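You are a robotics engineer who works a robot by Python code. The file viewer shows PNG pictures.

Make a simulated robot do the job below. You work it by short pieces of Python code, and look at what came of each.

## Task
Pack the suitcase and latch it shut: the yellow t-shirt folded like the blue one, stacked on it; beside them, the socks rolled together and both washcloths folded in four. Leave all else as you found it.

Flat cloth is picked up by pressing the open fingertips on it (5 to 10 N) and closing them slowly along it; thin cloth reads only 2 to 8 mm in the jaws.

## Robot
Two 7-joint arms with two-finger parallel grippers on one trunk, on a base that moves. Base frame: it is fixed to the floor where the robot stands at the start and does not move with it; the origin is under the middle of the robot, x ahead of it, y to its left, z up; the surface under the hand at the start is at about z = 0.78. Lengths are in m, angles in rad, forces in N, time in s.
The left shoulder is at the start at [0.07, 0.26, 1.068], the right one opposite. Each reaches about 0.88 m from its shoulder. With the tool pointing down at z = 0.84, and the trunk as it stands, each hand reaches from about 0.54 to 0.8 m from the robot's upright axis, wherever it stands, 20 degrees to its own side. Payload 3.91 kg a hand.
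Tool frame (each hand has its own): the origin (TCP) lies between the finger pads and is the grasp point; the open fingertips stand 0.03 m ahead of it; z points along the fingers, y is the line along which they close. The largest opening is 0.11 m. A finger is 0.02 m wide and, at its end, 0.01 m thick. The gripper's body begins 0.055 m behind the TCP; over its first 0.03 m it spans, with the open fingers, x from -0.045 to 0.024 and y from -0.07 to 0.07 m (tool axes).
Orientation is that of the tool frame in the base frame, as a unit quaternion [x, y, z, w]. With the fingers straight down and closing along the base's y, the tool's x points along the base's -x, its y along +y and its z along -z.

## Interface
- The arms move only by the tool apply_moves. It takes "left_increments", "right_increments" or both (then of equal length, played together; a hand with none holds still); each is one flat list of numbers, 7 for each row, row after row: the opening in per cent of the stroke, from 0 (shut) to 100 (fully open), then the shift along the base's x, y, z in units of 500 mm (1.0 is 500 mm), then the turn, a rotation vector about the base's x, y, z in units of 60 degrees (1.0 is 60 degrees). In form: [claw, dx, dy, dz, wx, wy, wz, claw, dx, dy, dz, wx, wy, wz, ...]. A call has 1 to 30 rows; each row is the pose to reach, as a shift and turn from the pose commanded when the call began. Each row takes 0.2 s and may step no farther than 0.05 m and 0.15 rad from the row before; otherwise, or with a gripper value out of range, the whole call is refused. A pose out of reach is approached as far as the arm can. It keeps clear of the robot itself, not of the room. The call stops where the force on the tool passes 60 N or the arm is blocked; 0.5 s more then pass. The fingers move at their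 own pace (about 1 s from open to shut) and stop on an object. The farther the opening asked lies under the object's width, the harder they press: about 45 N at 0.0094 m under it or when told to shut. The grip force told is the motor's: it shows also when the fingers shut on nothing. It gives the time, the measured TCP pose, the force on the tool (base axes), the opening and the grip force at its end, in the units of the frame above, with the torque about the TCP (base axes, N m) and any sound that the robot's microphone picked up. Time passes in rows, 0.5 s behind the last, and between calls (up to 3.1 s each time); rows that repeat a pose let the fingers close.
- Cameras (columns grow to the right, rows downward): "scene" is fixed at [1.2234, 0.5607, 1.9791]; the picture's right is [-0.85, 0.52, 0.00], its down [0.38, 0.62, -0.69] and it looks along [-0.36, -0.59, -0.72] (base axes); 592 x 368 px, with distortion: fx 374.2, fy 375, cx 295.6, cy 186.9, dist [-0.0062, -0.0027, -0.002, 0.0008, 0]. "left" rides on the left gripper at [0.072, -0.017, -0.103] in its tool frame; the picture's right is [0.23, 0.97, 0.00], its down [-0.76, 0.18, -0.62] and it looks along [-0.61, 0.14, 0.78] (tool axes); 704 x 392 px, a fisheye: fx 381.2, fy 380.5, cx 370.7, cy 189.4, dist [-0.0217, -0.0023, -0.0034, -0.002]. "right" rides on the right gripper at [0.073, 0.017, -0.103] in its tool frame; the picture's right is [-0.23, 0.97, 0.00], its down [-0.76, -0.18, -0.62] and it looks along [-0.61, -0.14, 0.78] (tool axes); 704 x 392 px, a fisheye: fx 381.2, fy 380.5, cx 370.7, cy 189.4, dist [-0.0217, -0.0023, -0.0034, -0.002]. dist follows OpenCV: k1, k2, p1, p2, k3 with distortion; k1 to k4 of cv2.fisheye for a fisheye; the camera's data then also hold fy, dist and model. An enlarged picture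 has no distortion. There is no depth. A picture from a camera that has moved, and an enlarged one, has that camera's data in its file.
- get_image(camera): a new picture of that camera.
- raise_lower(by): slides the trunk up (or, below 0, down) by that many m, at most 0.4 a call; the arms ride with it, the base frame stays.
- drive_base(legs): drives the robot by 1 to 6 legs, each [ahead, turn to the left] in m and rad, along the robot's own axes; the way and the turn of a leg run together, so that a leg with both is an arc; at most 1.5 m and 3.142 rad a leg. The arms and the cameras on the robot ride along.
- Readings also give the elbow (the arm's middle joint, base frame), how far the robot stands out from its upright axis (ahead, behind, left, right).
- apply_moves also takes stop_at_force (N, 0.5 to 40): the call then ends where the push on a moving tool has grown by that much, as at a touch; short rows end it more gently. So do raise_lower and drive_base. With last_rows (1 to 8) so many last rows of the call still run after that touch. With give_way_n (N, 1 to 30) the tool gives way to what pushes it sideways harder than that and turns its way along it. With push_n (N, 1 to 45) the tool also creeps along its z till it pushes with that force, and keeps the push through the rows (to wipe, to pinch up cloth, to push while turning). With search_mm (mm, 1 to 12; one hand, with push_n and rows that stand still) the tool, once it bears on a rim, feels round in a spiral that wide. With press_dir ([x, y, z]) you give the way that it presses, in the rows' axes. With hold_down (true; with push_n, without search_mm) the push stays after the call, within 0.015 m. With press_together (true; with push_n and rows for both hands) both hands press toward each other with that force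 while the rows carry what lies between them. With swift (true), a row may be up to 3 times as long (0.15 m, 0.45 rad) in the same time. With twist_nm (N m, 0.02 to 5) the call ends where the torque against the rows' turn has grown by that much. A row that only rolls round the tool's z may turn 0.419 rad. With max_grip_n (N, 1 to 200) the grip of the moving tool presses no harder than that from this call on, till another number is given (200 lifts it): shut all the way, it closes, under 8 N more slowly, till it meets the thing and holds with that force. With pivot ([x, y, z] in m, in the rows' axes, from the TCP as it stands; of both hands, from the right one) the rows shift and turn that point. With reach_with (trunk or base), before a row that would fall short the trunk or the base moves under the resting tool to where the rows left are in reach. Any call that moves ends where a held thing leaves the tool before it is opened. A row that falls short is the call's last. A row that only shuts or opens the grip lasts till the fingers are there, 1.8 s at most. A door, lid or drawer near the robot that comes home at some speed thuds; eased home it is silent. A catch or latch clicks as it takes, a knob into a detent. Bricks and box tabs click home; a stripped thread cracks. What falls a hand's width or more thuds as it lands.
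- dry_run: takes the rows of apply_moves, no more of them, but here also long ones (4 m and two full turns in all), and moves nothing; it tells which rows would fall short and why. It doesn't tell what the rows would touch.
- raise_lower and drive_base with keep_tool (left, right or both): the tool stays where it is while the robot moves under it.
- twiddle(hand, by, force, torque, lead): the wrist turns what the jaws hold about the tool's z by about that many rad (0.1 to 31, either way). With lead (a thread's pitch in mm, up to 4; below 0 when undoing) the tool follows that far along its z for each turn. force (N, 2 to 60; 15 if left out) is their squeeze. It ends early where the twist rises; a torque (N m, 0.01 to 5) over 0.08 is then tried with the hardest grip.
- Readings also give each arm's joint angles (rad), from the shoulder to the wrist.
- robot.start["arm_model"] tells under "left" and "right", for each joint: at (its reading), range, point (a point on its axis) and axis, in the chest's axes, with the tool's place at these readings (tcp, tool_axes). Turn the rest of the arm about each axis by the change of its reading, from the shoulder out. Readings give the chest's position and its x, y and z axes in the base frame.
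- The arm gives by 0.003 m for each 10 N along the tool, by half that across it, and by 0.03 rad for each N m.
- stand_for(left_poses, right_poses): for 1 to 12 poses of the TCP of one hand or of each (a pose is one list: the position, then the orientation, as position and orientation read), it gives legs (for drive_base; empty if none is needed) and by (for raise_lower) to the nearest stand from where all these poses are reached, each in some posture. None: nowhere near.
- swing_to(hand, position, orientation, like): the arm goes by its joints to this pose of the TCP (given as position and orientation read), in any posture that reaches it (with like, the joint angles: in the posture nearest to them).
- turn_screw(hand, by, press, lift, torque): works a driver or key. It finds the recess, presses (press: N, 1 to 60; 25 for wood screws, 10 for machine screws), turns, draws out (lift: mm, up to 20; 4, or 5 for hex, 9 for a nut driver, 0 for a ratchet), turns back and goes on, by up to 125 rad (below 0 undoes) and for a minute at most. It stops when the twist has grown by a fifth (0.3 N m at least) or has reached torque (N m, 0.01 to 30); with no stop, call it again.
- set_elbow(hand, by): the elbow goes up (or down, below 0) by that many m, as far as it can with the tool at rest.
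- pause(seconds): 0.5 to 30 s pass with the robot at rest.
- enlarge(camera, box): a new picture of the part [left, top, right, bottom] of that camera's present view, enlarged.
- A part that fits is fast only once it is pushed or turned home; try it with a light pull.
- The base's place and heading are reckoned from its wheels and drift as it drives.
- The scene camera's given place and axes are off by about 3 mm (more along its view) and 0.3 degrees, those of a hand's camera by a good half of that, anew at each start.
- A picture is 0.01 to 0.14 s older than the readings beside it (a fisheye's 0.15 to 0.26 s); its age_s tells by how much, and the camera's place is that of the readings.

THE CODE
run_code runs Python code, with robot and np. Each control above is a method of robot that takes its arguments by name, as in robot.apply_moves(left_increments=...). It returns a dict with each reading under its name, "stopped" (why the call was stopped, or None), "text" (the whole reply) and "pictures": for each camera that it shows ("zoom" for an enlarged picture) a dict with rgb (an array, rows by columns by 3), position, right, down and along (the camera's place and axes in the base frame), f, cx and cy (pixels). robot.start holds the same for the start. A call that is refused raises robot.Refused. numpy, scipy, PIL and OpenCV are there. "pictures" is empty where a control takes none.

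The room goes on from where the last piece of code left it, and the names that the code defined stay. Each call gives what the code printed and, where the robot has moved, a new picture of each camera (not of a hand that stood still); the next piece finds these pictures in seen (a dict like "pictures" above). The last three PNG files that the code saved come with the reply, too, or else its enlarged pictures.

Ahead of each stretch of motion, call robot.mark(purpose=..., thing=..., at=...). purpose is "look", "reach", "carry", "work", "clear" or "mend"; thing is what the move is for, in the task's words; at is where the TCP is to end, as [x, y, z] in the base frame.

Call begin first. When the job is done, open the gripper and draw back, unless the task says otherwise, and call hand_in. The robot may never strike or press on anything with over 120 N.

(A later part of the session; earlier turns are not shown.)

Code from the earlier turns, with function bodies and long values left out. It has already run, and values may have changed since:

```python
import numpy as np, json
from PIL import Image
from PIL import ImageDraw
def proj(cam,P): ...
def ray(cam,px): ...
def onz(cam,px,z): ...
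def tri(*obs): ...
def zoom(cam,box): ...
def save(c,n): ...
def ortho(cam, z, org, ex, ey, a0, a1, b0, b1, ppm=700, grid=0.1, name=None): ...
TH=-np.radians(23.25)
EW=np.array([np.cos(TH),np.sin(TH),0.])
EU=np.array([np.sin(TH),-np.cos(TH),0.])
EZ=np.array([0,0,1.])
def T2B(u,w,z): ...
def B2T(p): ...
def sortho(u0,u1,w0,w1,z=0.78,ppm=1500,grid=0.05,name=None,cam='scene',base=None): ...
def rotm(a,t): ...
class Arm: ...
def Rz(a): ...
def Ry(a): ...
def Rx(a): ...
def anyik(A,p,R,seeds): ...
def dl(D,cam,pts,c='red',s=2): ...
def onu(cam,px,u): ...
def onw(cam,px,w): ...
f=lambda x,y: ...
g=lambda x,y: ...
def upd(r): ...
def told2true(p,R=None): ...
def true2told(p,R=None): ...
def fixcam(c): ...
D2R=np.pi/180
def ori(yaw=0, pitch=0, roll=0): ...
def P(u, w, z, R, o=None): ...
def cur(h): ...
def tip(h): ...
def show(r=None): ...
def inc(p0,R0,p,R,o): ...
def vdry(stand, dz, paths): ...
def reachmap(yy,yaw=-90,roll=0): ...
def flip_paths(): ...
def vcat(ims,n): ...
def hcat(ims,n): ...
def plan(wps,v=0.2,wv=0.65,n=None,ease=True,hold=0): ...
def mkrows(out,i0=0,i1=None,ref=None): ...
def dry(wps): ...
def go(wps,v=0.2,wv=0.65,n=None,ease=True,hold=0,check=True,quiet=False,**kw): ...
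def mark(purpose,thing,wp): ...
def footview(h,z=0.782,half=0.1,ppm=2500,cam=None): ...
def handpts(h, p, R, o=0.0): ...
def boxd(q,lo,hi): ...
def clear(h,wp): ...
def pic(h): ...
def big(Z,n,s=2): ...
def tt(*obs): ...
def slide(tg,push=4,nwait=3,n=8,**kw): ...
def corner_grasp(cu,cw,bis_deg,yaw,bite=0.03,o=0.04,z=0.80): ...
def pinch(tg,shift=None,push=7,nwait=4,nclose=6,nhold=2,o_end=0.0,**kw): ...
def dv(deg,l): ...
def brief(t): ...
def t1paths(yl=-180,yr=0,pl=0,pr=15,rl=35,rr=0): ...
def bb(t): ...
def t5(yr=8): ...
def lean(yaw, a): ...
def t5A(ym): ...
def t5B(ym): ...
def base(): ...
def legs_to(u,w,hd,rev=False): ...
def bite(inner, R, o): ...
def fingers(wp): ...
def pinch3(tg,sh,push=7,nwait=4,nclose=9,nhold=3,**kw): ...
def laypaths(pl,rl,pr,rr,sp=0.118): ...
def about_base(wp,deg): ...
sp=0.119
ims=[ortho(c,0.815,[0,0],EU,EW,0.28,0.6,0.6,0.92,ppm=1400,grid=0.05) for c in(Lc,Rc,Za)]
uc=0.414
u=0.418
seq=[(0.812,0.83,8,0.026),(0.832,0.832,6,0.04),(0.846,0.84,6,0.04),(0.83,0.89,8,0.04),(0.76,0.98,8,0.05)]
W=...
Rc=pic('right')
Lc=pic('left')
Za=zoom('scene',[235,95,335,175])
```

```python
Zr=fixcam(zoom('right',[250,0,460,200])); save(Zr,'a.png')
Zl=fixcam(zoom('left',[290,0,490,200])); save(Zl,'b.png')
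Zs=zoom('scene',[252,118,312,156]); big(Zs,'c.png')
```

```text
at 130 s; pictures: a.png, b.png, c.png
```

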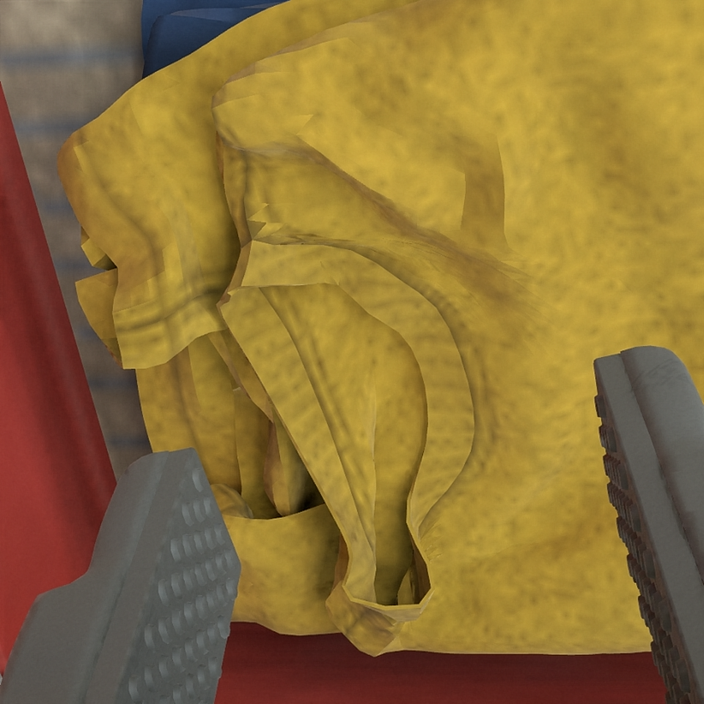

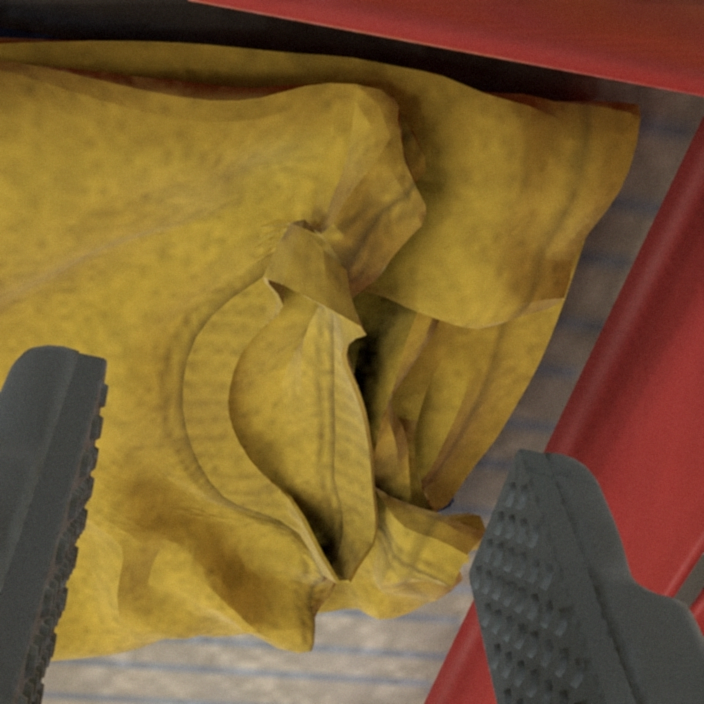

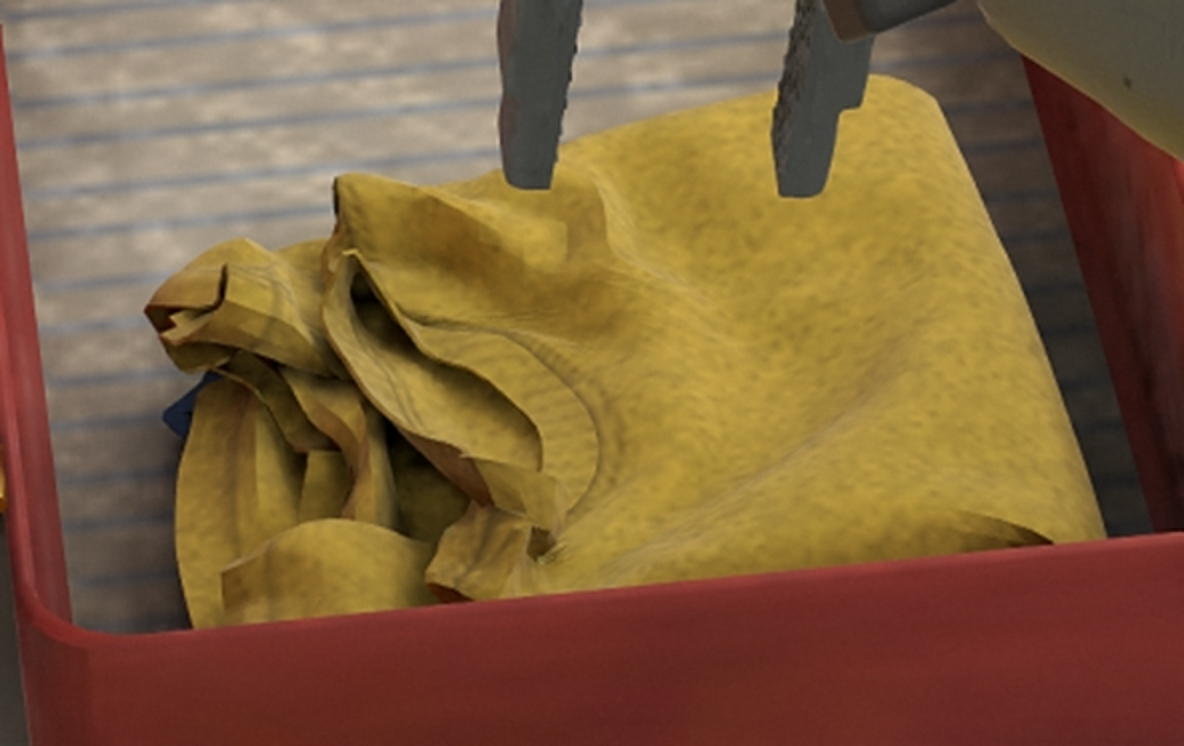

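```python
print('left tip',tt((Zr,(428,600)),(Zl,(296,222)),(Zs,g(556,533))))
print('right tip',tt((Zr,(238,283)),(Zl,(342,580)),(Zs,g(350,255))))
print('scoop',tt((Zr,(427,430)),(Zl,(230,405)),(Zs,g(542,445))))
print('back band left',tt((Zr,(345,585)),(Zl,(362,335)),(Zs,g(470,458))))
print('right shoulder',tt((Zr,(215,100)),(Zl,(312,650)),(Zs,g(337,177))))
print('left shoulder',tt((Zl,(425,210)),(Zs,g(428,572))))
print('hem right roll',tt((Zr,(78,282)),(Zl,(482,520)),(Zs,g(146,308))))
print('hem left roll',tt((Zl,(563,298)),(Zs,g(222,572))))
```

```text
left tip (array([0.3613, 0.7824, 0.8376]), array([0.0022, 0.006 , 0.0049]))
right tip (array([0.4671, 0.8219, 0.8465]), array([0.0018, 0.005 , 0.0055]))
scoop (array([0.417 , 0.78  , 0.8264]), array([0.0004, 0.0061, 0.0064]))
back band left (array([0.3778, 0.8023, 0.852 ]), array([0.002 , 0.0052, 0.0062]))
right shoulder (array([0.5072, 0.8223, 0.8404]), array([0.002 , 0.0057, 0.0062]))
left shoulder (array([0.3447, 0.812 , 0.8472]), array([0.0027, 0.0027]))
hem right roll (array([0.4602, 0.8706, 0.8319]), array([0.0027, 0.0081, 0.0071]))
hem left roll (array([0.3672, 0.8595, 0.8349]), array([0.0029, 0.0029]))
at 130 s; pictures: none, as the robot has not moved
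```

```python
Rr=ori(0,10,0)
Wr=[P(0.46,0.755,0.92,ori(45,10),0.08),P(0.418,0.762,0.865,Rr,0.093),P(0.418,0.768,0.841,Rr,0.093)]
Wl=[P(0.27,0.79,0.98,ori(-100,6,10),0.05),P(0.215,0.83,0.98,ori(-110,5,5),0.05),P(0.20,0.84,0.98,ori(-112,5,5),0.05)]
W2=[P(0.418,0.80,0.840,Rr,0.093),P(0.418,0.83,0.835,Rr,0.093),P(0.418,0.852,0.827,Rr,0.093),P(0.418,0.853,0.845,Rr,0.093),P(0.43,0.82,0.91,Rr,0.093)]
print(clear('right',W2[2]))
mark("mend","yellow t-shirt",W2[2])
r=go(dict(left=Wl,right=Wr),v=0.12)
r=go(dict(right=W2),v=0.06)
Zr=fixcam(zoom('right',[220,0,520,240])); save(Zr,'a.png')
Zs=zoom('scene',[252,118,312,156]); big(Zs,'c.png')
```

```text
{'finger': (0.038, 0.061, 0.044), 'body': (0.053, 0.04, 0.126), 'cam': (0.093, 0.145, 0.151), 'wrist': (0.136, 0.071, 0.204)}
rows 17
left tip [0.1995 0.8406 0.979 ] zdir [ 0.09  0.09 -0.99] F [ 0.1 -0.2 -0.1] w 0.0502 gf 0.1 q [ 1.87  0.44 -2.06  2.11 -1.13 -0.07  2.  ]
right tip [0.4185 0.7682 0.8406] zdir [ 0.    0.17 -0.99] F [ 0.3  0.  -0.1] w 0.0931 gf 0.0 q [ 1.34  0.08 -1.72  1.22 -1.17 -0.22  1.91]
t 133.4 base [0.0032 0.3737] head -44.5 chest z 1.2837
rows 17
left tip [0.1996 0.8401 0.979 ] zdir [ 0.08  0.09 -0.99] F [ 0.4 -0.4  0. ] w 0.0502 gf 0.0 q [ 1.87  0.44 -2.06  2.11 -1.13 -0.07  2.  ]
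right tip [0.4296 0.8201 0.91  ] zdir [ 0.    0.18 -0.98] F [ 0.2  0.2 -0.3] w 0.0931 gf 0.1 q [ 1.46 -0.04 -1.7   1.   -1.24 -0.08  1.83]
t 137.2 base [0.0032 0.3737] head -44.5 chest z 1.284
at 137 s; pictures: scene, right, left, a.png, c.png
```

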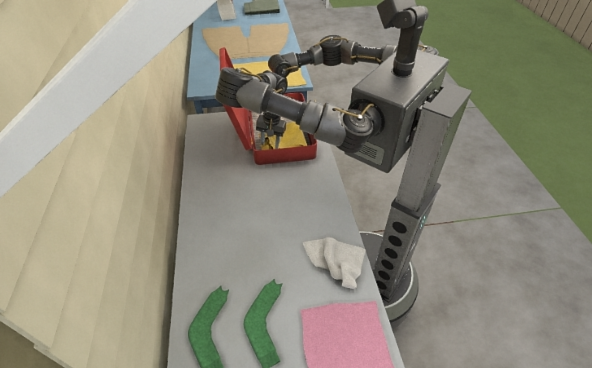

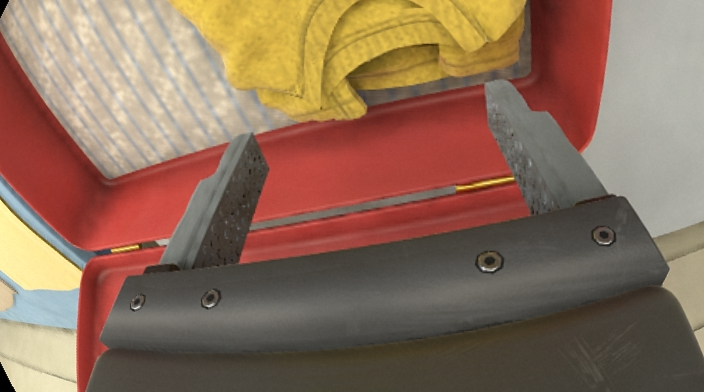

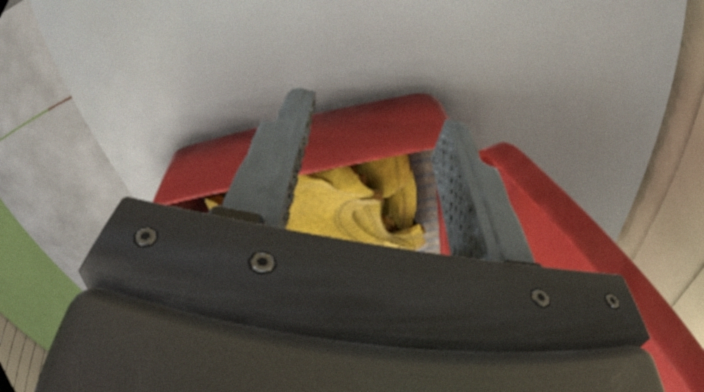

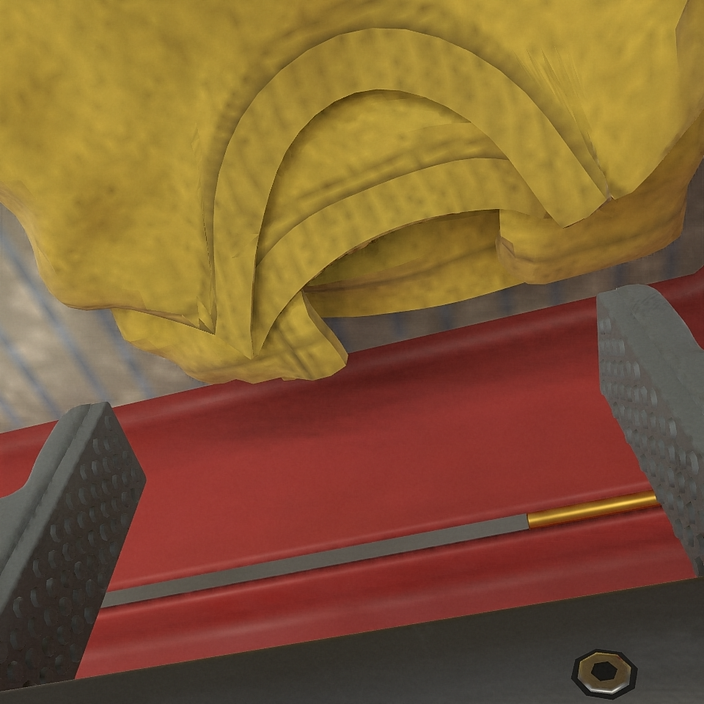

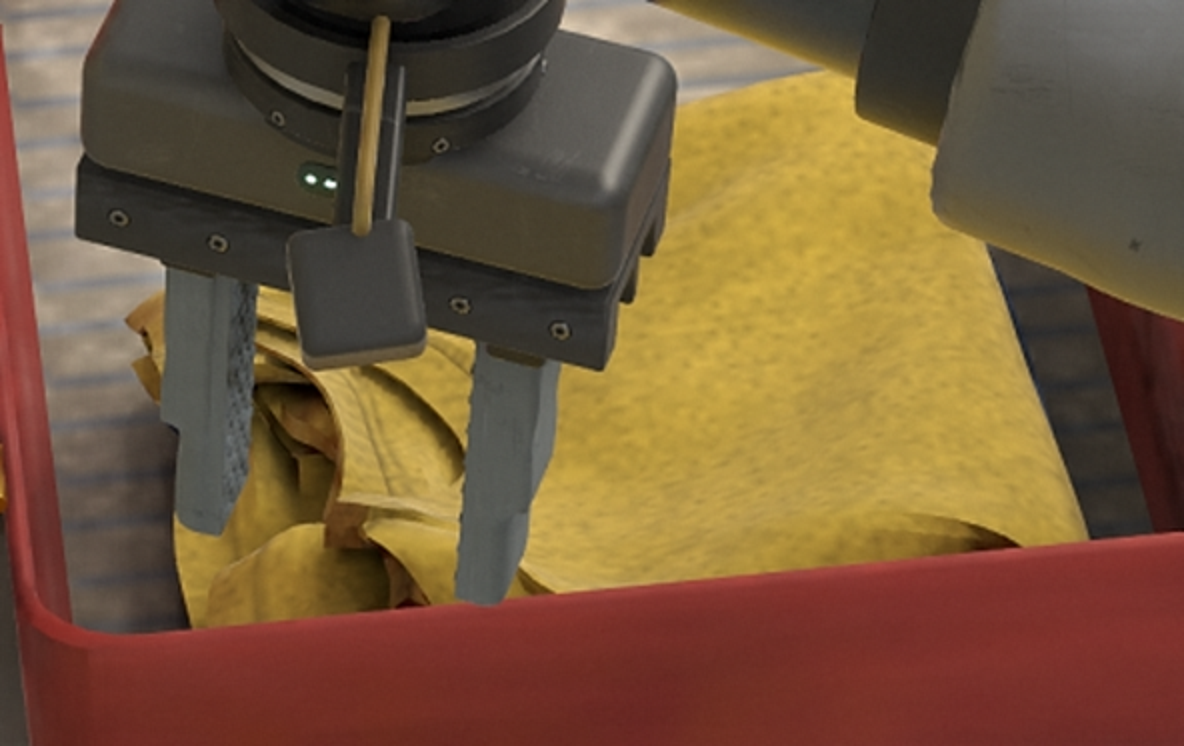

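```python
Wr=[P(0.45,0.76,0.97,ori(5,8),0.08),P(0.46,0.66,1.0,ori(10,5),0.05)]
Wl=[P(0.17,0.835,0.99,ori(-108,5,5),0.05),P(0.14,0.82,1.0,ori(-100,5,5),0.05)]
mark("clear","yellow t-shirt",Wr[-1])
r=go(dict(left=Wl,right=Wr),v=0.18)
Rc=pic('right'); Za=zoom('scene',[235,95,335,175]); big(Za,'b.png')
hcat([ortho(c,0.825,[0,0],EU,EW,0.28,0.62,0.6,0.92,ppm=1700,grid=0.05) for c in(Rc,Za)],'a.png')
Zb=zoom('scene',[340,130,470,330]); I=Image.fromarray(Zb['rgb']).resize((1184,746)); D=ImageDraw.Draw(I)
b=base()
def rp(x,y,z): return T2B(b[0],b[1],z)+Rz(TH+b[2]*D2R)@np.array([x,y,0])
for z in(0.25,0.78): dl(D,Zb,[rp(-0.05,0.1,z),rp(-0.05,-0.1,z),rp(-0.22,-0.1,z),rp(-0.22,0.1,z),rp(-0.05,0.1,z)],'cyan')
I.save('c.png')
```

```text
rows 8
left tip [0.1407 0.8198 1.0001] zdir [ 0.09  0.09 -0.99] F [ 0.1 -0.1  0.1] w 0.0502 gf 0.0 q [ 1.93  0.52 -2.06  2.36 -1.16 -0.11  2.36]
right tip [0.4607 0.6593 1.0002] zdir [-0.    0.09 -1.  ] F [-0.   0.1 -0.4] w 0.0498 gf 0.1 q [ 1.79  0.34 -1.89  1.79 -1.22  0.1   2.06]
t 139.3 base [0.0032 0.3737] head -44.5 chest z 1.2845
at 139 s; pictures: scene, right, left, b.png, a.png, c.png
```

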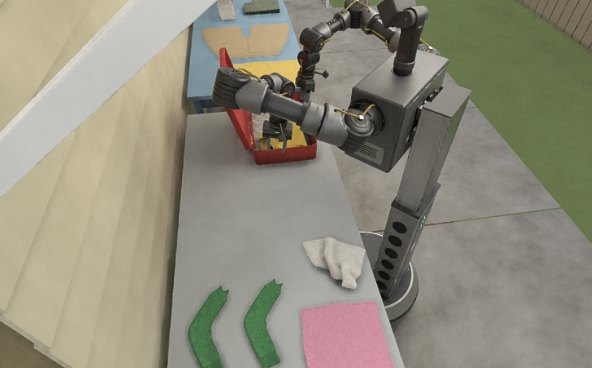

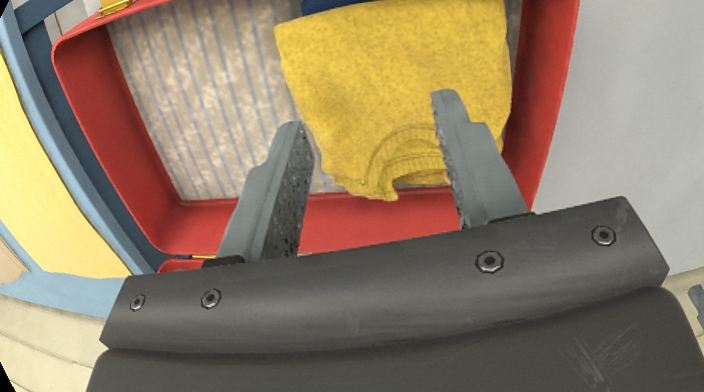

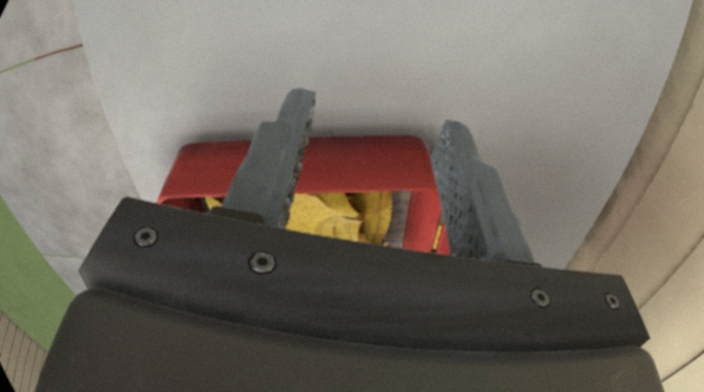

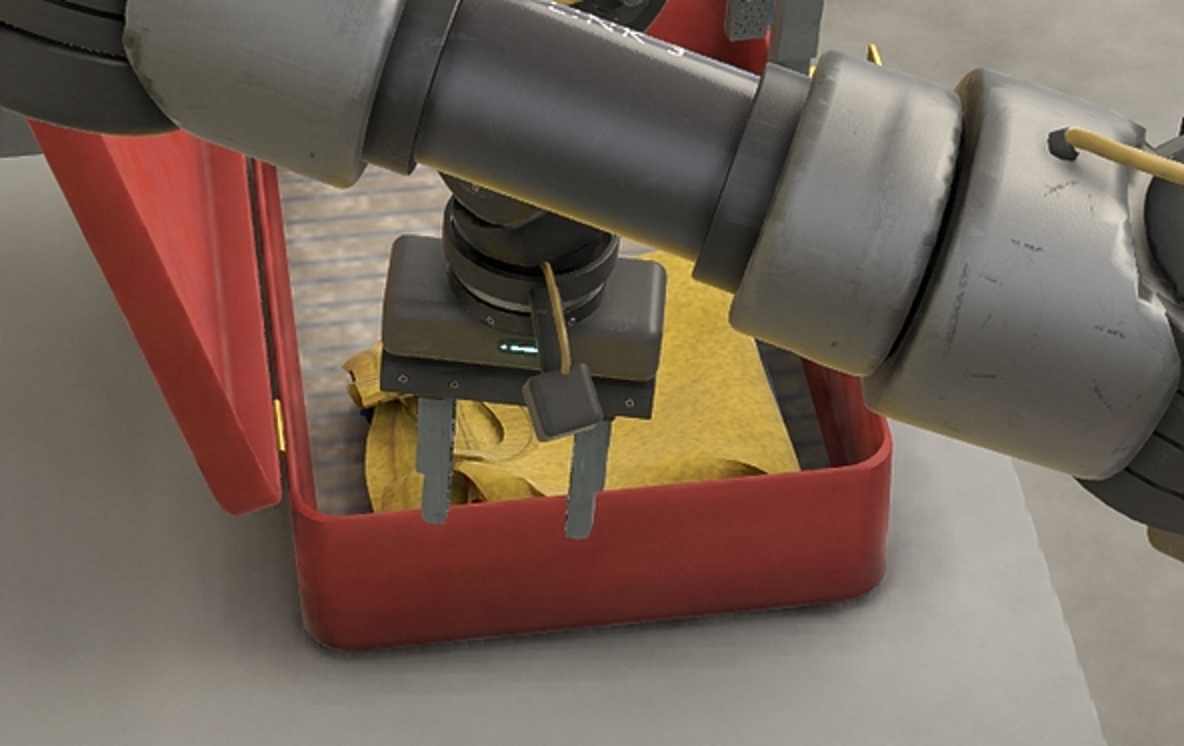

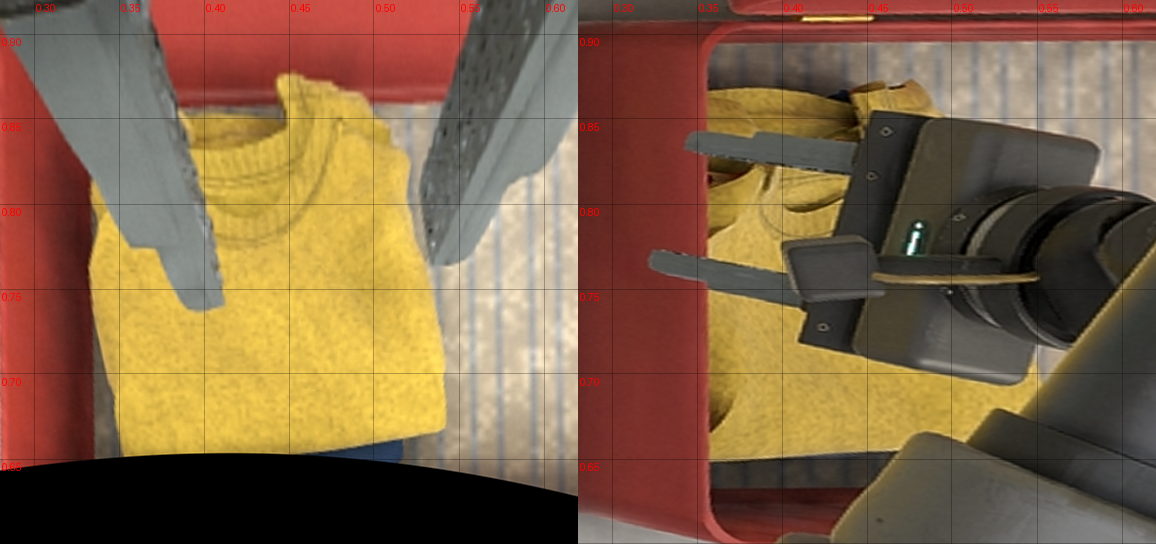

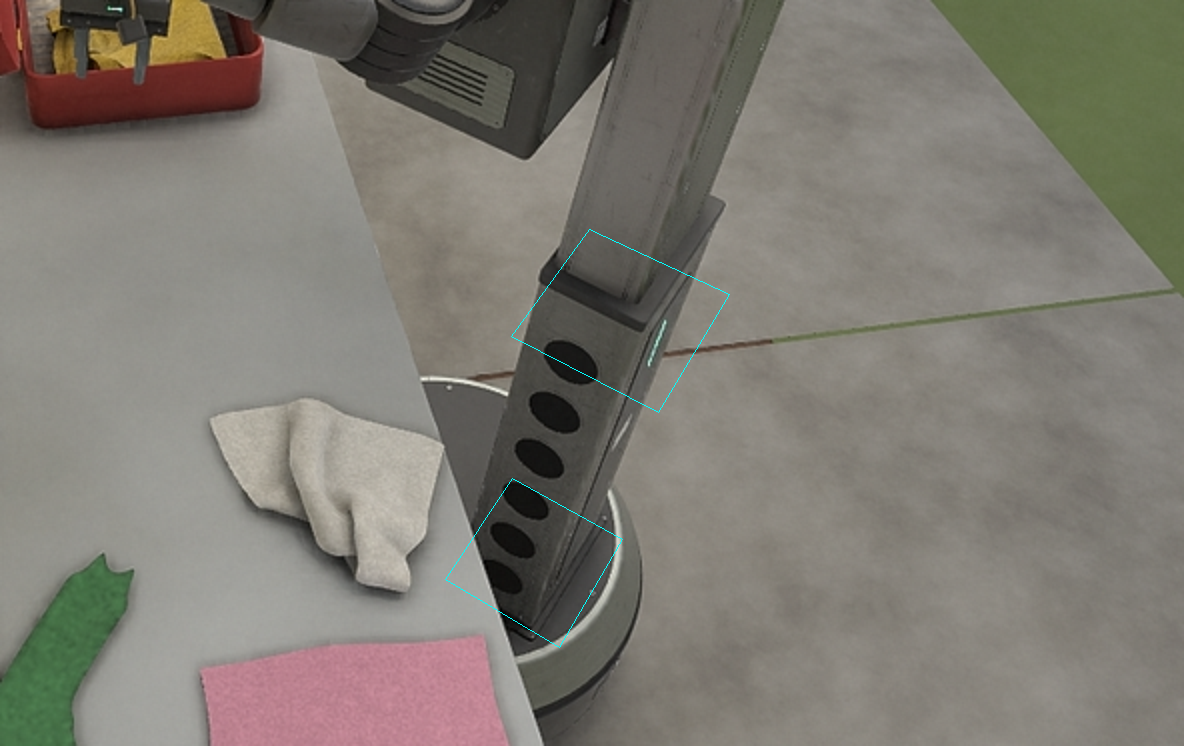

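```python
def sockpaths(ll,lr):
    L=[P(-0.55,1.0,0.92,lean(-130,-ll/2)),P(-0.583,1.094,0.83,lean(-160,-ll)),P(-0.583,1.094,0.783,lean(-160,-ll)),P(-0.57,1.0,0.87,lean(-160,-ll/2)),P(-0.57,0.925,0.79,lean(-160,-ll/2))]
    R=[P(-0.25,1.0,0.92,lean(110,-lr/2)),P(-0.335,1.07,0.83,lean(146,-lr)),P(-0.335,1.07,0.783,lean(146,-lr)),P(-0.345,0.98,0.87,lean(146,-lr/2)),P(-0.345,0.885,0.79,lean(146,0))]
    return dict(left=L,right=R)
for st in[(-0.313,0.456,10.5),(-0.313,0.42,10.5),(-0.30,0.44,14)]:
    for a in[(20,10),(12,5)]: print(st,a,bb(vdry(st,0.217,sockpaths(*a))['text']))
```

```text
(-0.313, 0.456, 10.5) (20, 10) every row is in reach
(-0.313, 0.456, 10.5) (12, 5) every row is in reach
(-0.313, 0.42, 10.5) (20, 10) every row is in reach
(-0.313, 0.42, 10.5) (12, 5) every row is in reach
(-0.3, 0.44, 14) (20, 10) every row is in reach
(-0.3, 0.44, 14) (12, 5) every row is in reach
at 139 s; pictures: scene
```

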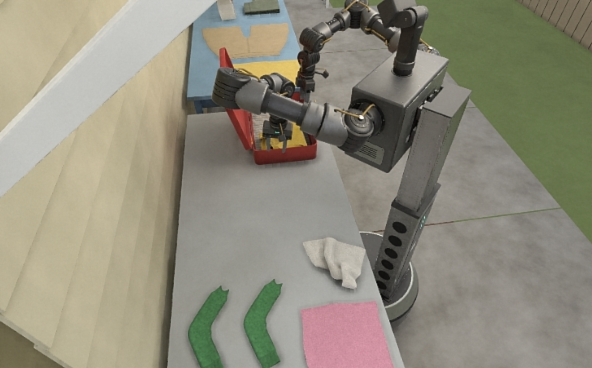

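```python
def kturn(u,w,hd):
    b=base(); d0=np.array([-np.sin(b[2]*D2R),np.cos(b[2]*D2R)]); d1=np.array([-np.sin(hd*D2R),np.cos(hd*D2R)])
    a,c=np.linalg.solve(np.c_[d0,d1],np.array([u,w])-b[:2]); return [[float(a),0.],[0.,float((hd-b[2])*D2R)],[float(c),0.]]
lg=kturn(-0.313,0.42,10.5); print(lg)
mark("reach","socks",P(-0.583,1.094,0.783,lean(-160,-15)))
r=upd(robot.drive_base(legs=lg)); show(r)
I1=ortho(pic('left'),0.785,[0,0],EU,EW,-0.75,-0.1,0.7,1.27,ppm=1000,grid=0.05); I2=ortho(pic('right'),0.785,[0,0],EU,EW,-0.75,-0.1,0.7,1.27,ppm=1000,grid=0.05)
hcat([I1,I2],'b.png')
```

```text
[[-0.369315807718015, 0.0], [0.0, 0.9594705203707229], [0.31509770287593913, 0.0]]
left tip [-0.6008  0.7839  1.0014] zdir [-0.02  0.13 -0.99] F [ 0.3  0.1 -0.3] w 0.0502 gf 0.2 q [ 1.93  0.52 -2.06  2.36 -1.16 -0.11  2.36]
right tip [-0.2861  0.9543  1.0015] zdir [-0.07  0.05 -1.  ] F [-0.1  0.3  0.1] w 0.0498 gf 0.1 q [ 1.79  0.34 -1.89  1.78 -1.22  0.1   2.06]
t 146.0 base [-0.3157  0.419 ] head 10.5 chest z 1.2846
at 146 s; pictures: scene, right, left, b.png
```

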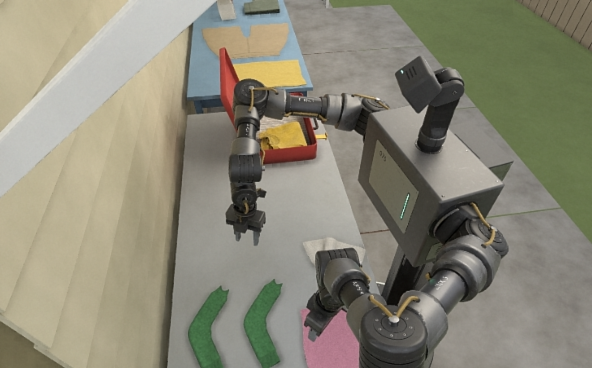

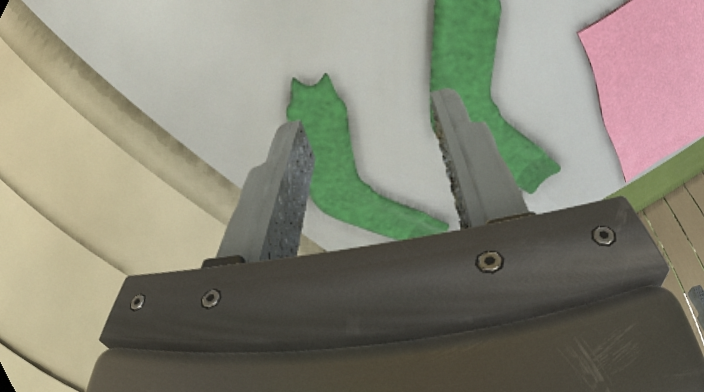

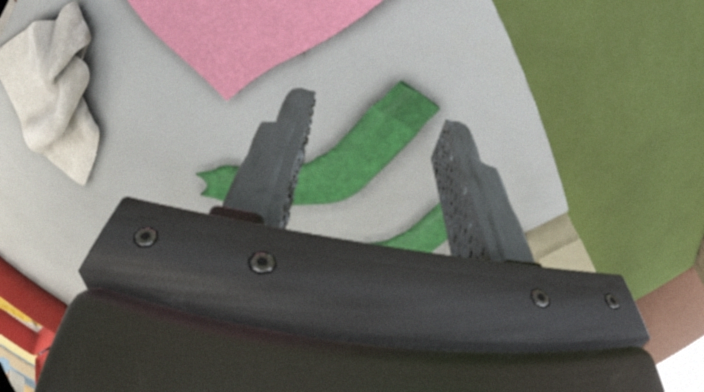

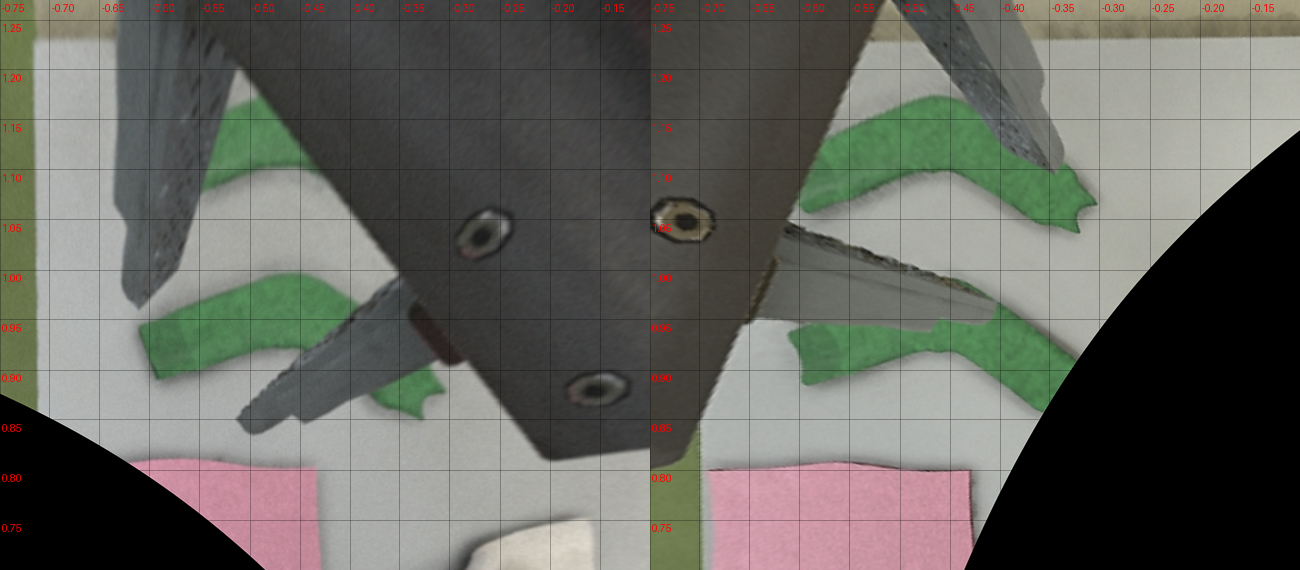

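```python
gL=P(-0.590,1.092,0.815,lean(-160,-12),0.045); gR=P(-0.325,1.064,0.815,lean(146,-5),0.052)
W=dict(left=[P(-0.60,0.93,0.95,lean(-100,0),0.047),P(-0.592,1.07,0.87,lean(-148,-10),0.045),gL],right=[P(-0.30,1.0,0.95,lean(100,0),0.052),P(-0.322,1.055,0.87,lean(135,-4),0.052),gR])
mark("reach","socks",gL)
r=go(W,v=0.2,wv=0.68)
hcat([footview('left',z=0.787),footview('right',z=0.787)],'b.png')
big(zoom('scene',[235,95,335,175]),'a.png')
```

```text
rows 17
left tip [-0.5909  1.0943  0.8145] zdir [-0.07  0.2  -0.98] F [ 0.2  0.1 -0.2] w 0.0469 gf 0.1 q [ 1.34 -0.15 -2.4   0.35 -0.86  0.43 -0.55]
right tip [-0.325   1.0656  0.8137] zdir [ 0.05  0.07 -1.  ] F [ 0.2  0.3 -0.1] w 0.0528 gf 0.0 q [ 1.43 -0.09 -2.23  0.76 -1.01  0.26  0.19]
t 149.9 base [-0.3157  0.4189] head 10.5 chest z 1.2852
at 150 s; pictures: scene, right, left, b.png, a.png
```

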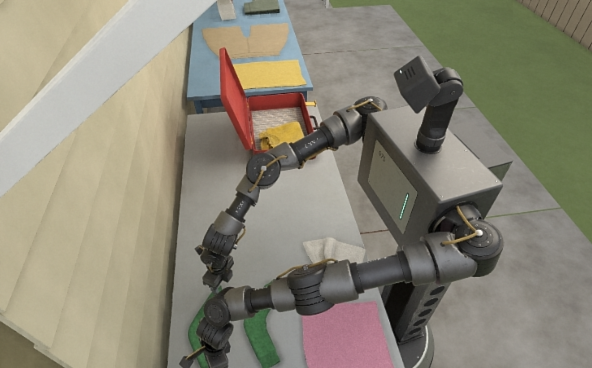

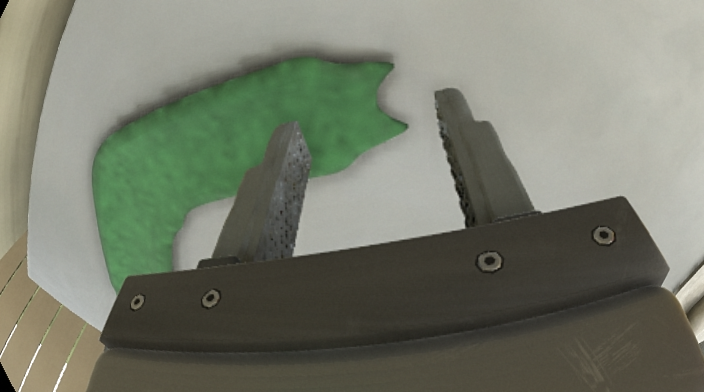

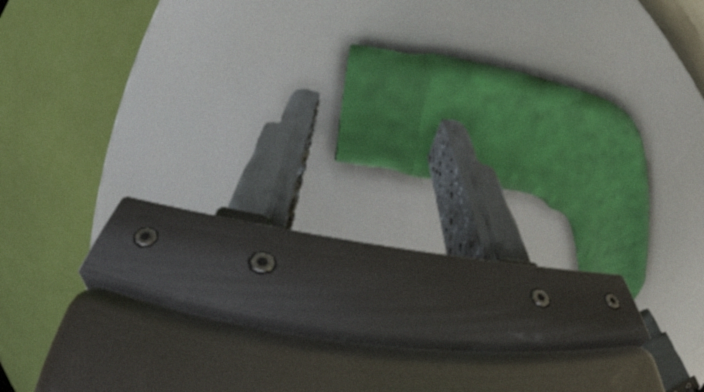

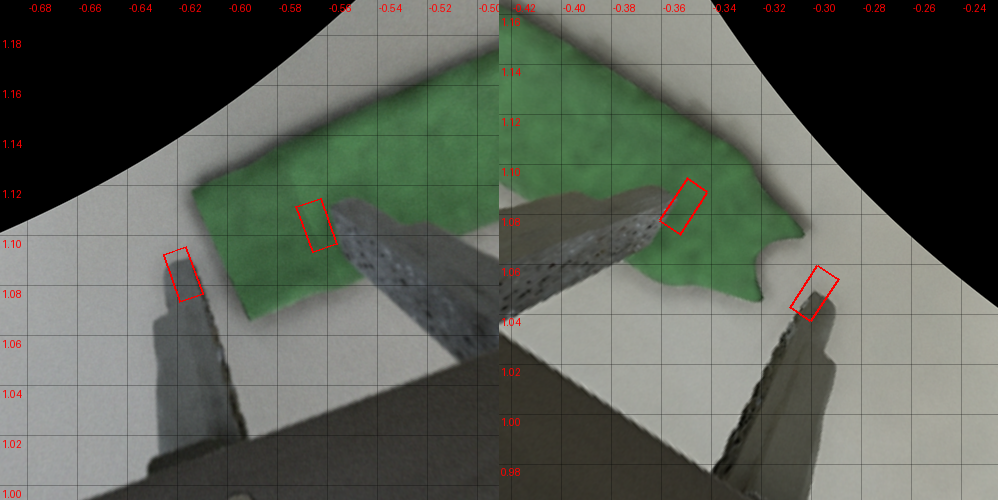

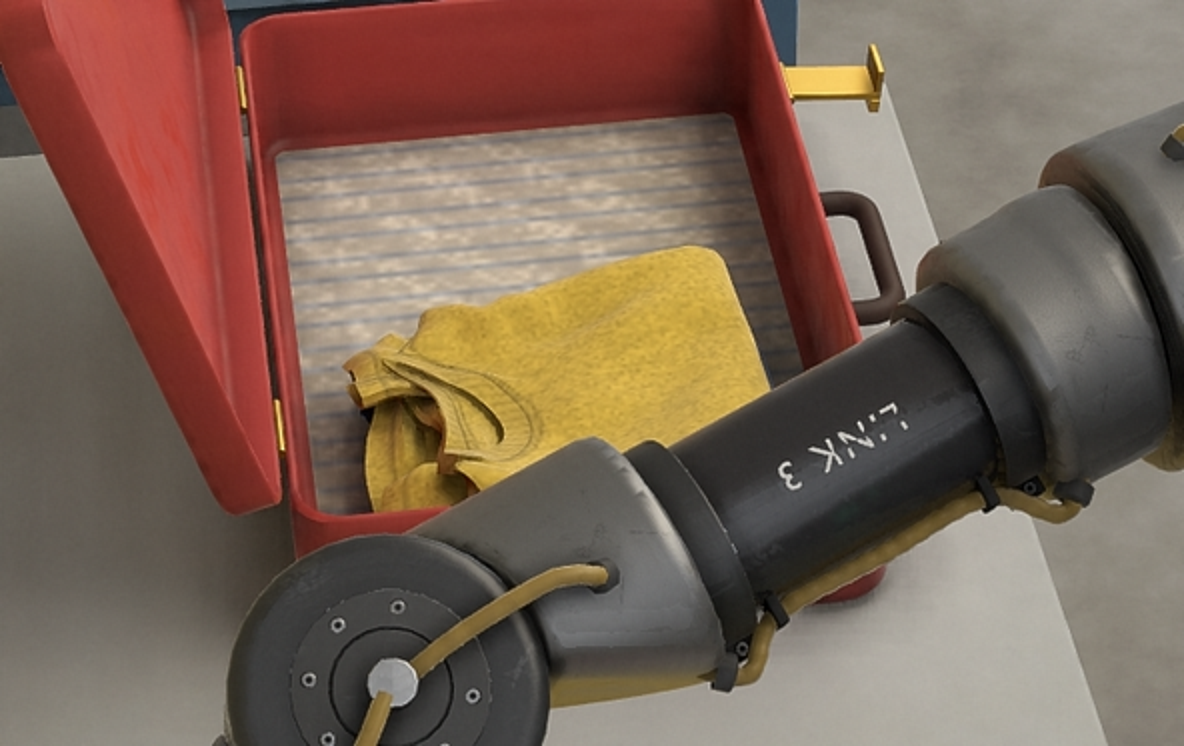

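```python
gL=P(-0.589,1.098,0.792,lean(-158,-19),0.046); gR=P(-0.326,1.065,0.791,lean(146,-7),0.052)
print(dry(dict(left=[P(-0.589,1.1,0.78,lean(-158,-19),0.046)],right=[gR])))
r=pinch3(dict(left=gL,right=gR),dict(left=dv(22,0.018)+(0,),right=dv(146,0.021)+(0,)),nwait=4,nclose=8)
```

```text
every row is in reach
left tip [-0.5732  1.1092  0.785 ] zdir [-0.12  0.31 -0.94] F [-0.8 -1.7  8.8] w 0.0033 gf 44.4 q [ 1.24 -0.23 -2.57  0.23 -0.71  0.42 -0.37]
right tip [-0.3427  1.0779  0.7828] zdir [ 0.07  0.1  -0.99] F [1.  0.5 5.7] w 0.0033 gf 37.0 q [ 1.28 -0.29 -2.55  0.33 -0.92  0.55  0.2 ]
t 153.8 base [-0.3157  0.4189] head 10.5 chest z 1.2852
at 154 s; pictures: scene, right, left
```

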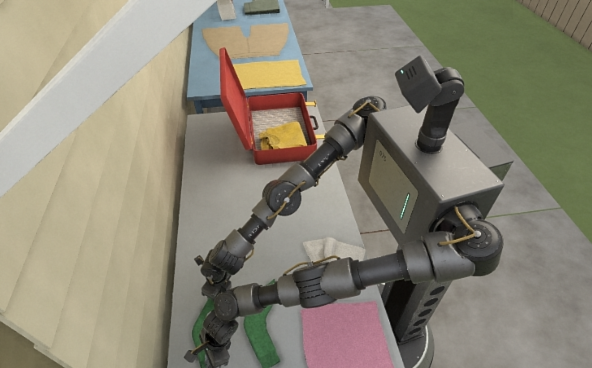

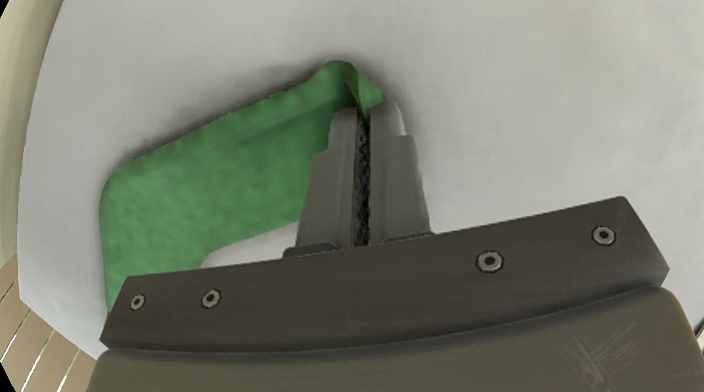

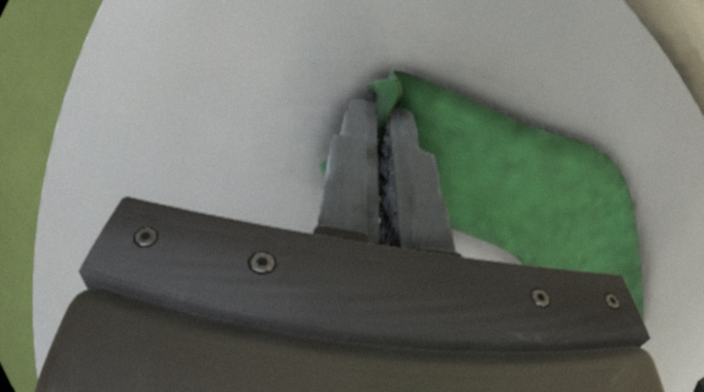

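```python
seq=[(0.165,0.83),(0.125,0.875),(0.082,0.88),(0.05,0.855),(0.02,0.822),(0.0,0.797)]
W=dict(left=[P(-0.572,0.931+d*0.174/0.18,z,lean(-158,-14*(0.3+d/0.25))) for d,z in seq],right=[P(-0.345,0.889+d*0.189/0.18,z,lean(146,-5*(d/0.18))) for d,z in seq])
mark("carry","socks",W['left'][-1])
r=go(W,v=0.1)
I1=ortho(pic('left'),0.79,[0,0],EU,EW,-0.68,-0.25,0.78,1.08,ppm=1500,grid=0.05); I2=ortho(pic('right'),0.79,[0,0],EU,EW,-0.68,-0.25,0.78,1.08,ppm=1500,grid=0.05)
hcat([I1,I2],'b.png')
```

```text
rows 16
left tip [-0.5716  0.93    0.7918] zdir [-0.03  0.06 -1.  ] F [-0.   0.3  0. ] w 0.0033 gf 45.1 q [ 1.33  0.28 -1.89  1.34 -1.13 -0.21 -0.3 ]
right tip [-0.3459  0.8893  0.7934] zdir [-0.01  0.   -1.  ] F [ 0.1  0.4 -0.1] w 0.0033 gf 36.9 q [ 1.36  0.08 -1.99  1.5  -1.12 -0.18  0.62]
t 157.4 base [-0.3157  0.4189] head 10.5 chest z 1.2853
at 157 s; pictures: scene, right, left, b.png
```

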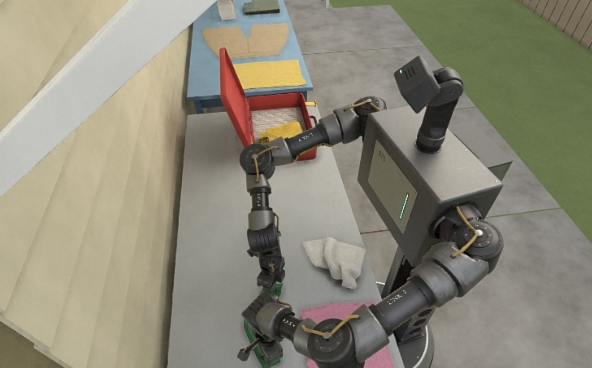

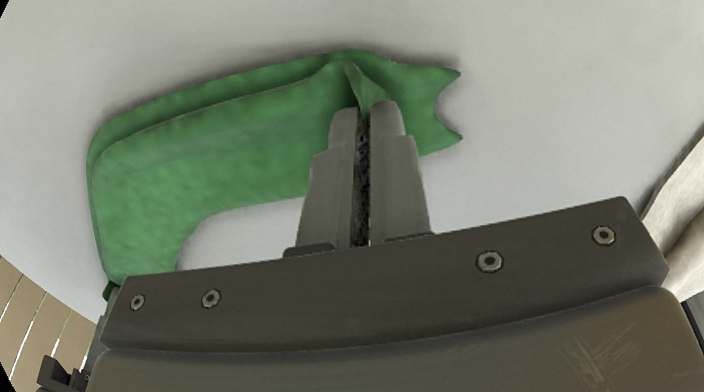

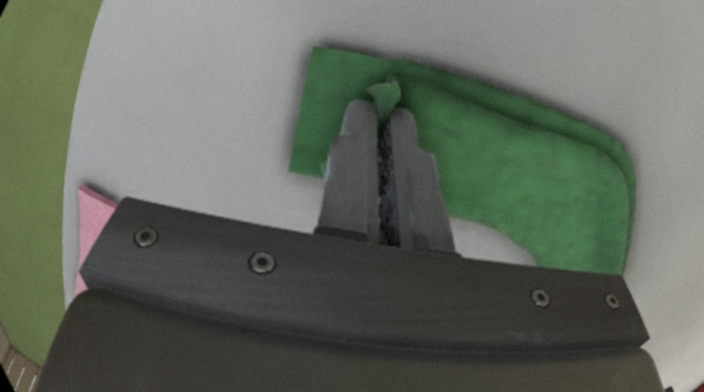

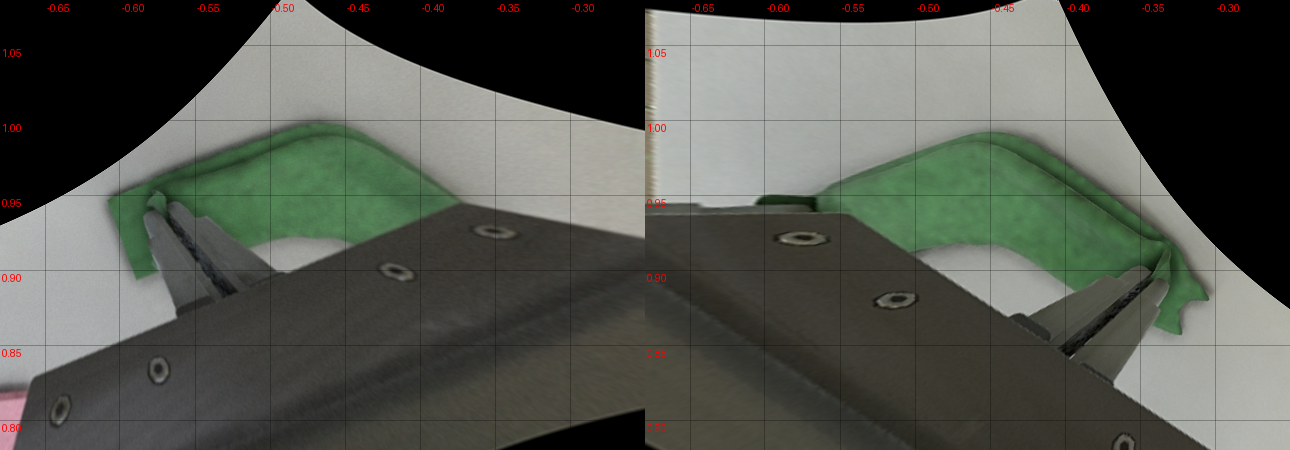

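```python
def tilt(yaw,a,R0=None):
    # closing axis along 'yaw' (deg from u); wrist leaned by a deg toward that direction
    d=T2B(*dv(yaw,1),0); return rotm(np.cross(EZ,d),a*D2R)@(ori(yaw) if R0 is None else R0)
print(B2T(tilt(146,30)[:,2]))
cL=np.array([-0.572,0.931]); dL=np.array(dv(202,1)); cR=np.array([-0.345,0.889]); dR=np.array(dv(146,1))
park=P(-0.53,0.735,0.86,lean(-35,25),0.08)
Wl=[P(*(cL+dL*0.008),0.793,lean(-158,0),0.018),P(*(cL+dL*0.03),0.80,lean(-158,0),0.028),P(-0.61,0.90,0.86,lean(-140,0),0.04),P(-0.58,0.79,0.89,lean(-80,10),0.07),park]
oR=P(*(cR-dR*0.022),0.797,tilt(146,-4),0.054)
Wr=[P(*(cR-dR*0.007),0.795,tilt(146,-1),0.018),P(*(cR-dR*0.015),0.797,tilt(146,-3),0.036),oR,oR,oR]
print(dry(dict(left=Wl,right=Wr)))
mark("clear","socks",park)
r=go(dict(left=Wl,right=Wr),v=0.16,wv=0.68)
footview('right',z=0.79).save('b.png')
```

```text
[ 0.4145 -0.2796 -0.866 ]
every row is in reach
rows 20
left tip [-0.5304  0.7348  0.8604] zdir [ 0.24  0.35 -0.91] F [ 0.1 -0.2 -0.1] w 0.0799 gf 0.0 q [ 1.14  0.68 -1.77  2.41 -1.11 -0.9   2.25]
right tip [-0.3263  0.8772  0.7968] zdir [-0.06  0.03 -1.  ] F [ 0.2  0.1 -0.3] w 0.0541 gf 0.0 q [ 1.36  0.18 -1.98  1.66 -1.08 -0.28  0.66]
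t 162.0 base [-0.3157  0.4189] head 10.5 chest z 1.2851
at 162 s; pictures: scene, right, left, b.png
```

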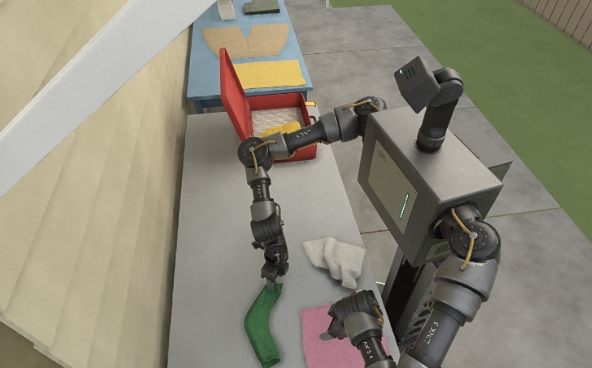

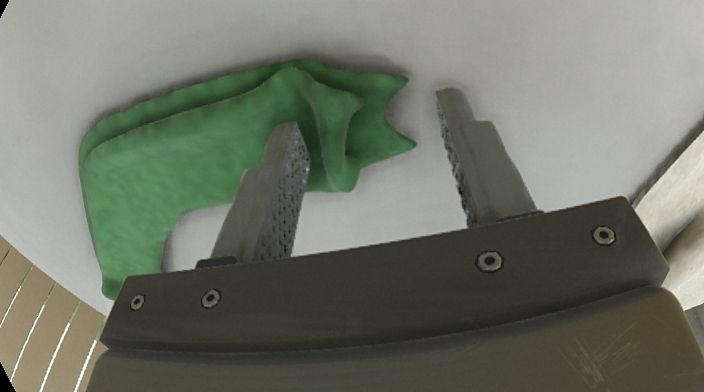

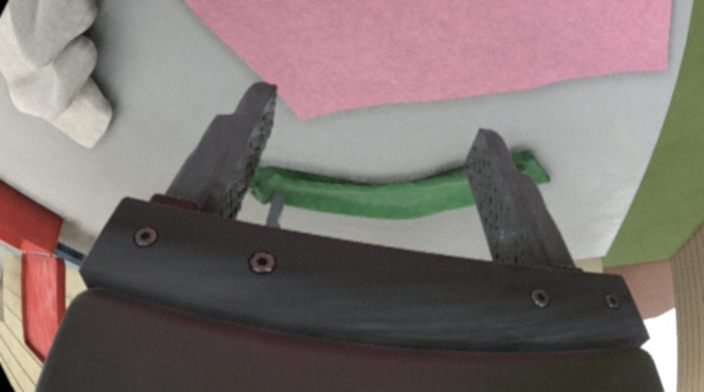

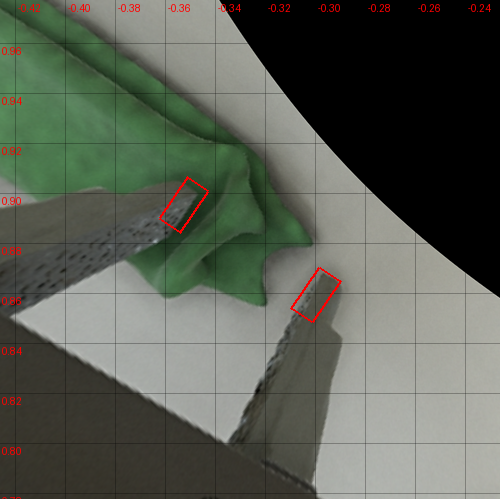

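```python
gR=P(*(cR-dR*0.022),0.790,tilt(146,-4),0.054)
mark("work","socks",gR)
r=pinch3(dict(right=gR),dict(right=dv(146,0.022)+(0.001,)),nwait=3,nclose=8)
def side(box=[170,100,420,260],n='a.png'):
    Z=fixcam(zoom('left',box)); Image.fromarray(Z['rgb'][::-1,::-1]).save(n); return Z
side()
```

```text
left tip [-0.5302  0.7342  0.8607] zdir [ 0.24  0.35 -0.91] F [ 0.1 -0.1  0. ] w 0.0799 gf 0.0 q [ 1.14  0.68 -1.77  2.41 -1.11 -0.9   2.25]
right tip [-0.3453  0.8889  0.7834] zdir [-0.06  0.05 -1.  ] F [ 1.4 -0.6  6.5] w 0.0036 gf 40.3 q [ 1.33  0.13 -1.98  1.55 -1.06 -0.27  0.61]
t 165.4 base [-0.3157  0.4189] head 10.5 chest z 1.2851
at 165 s; pictures: scene, right, a.png
```

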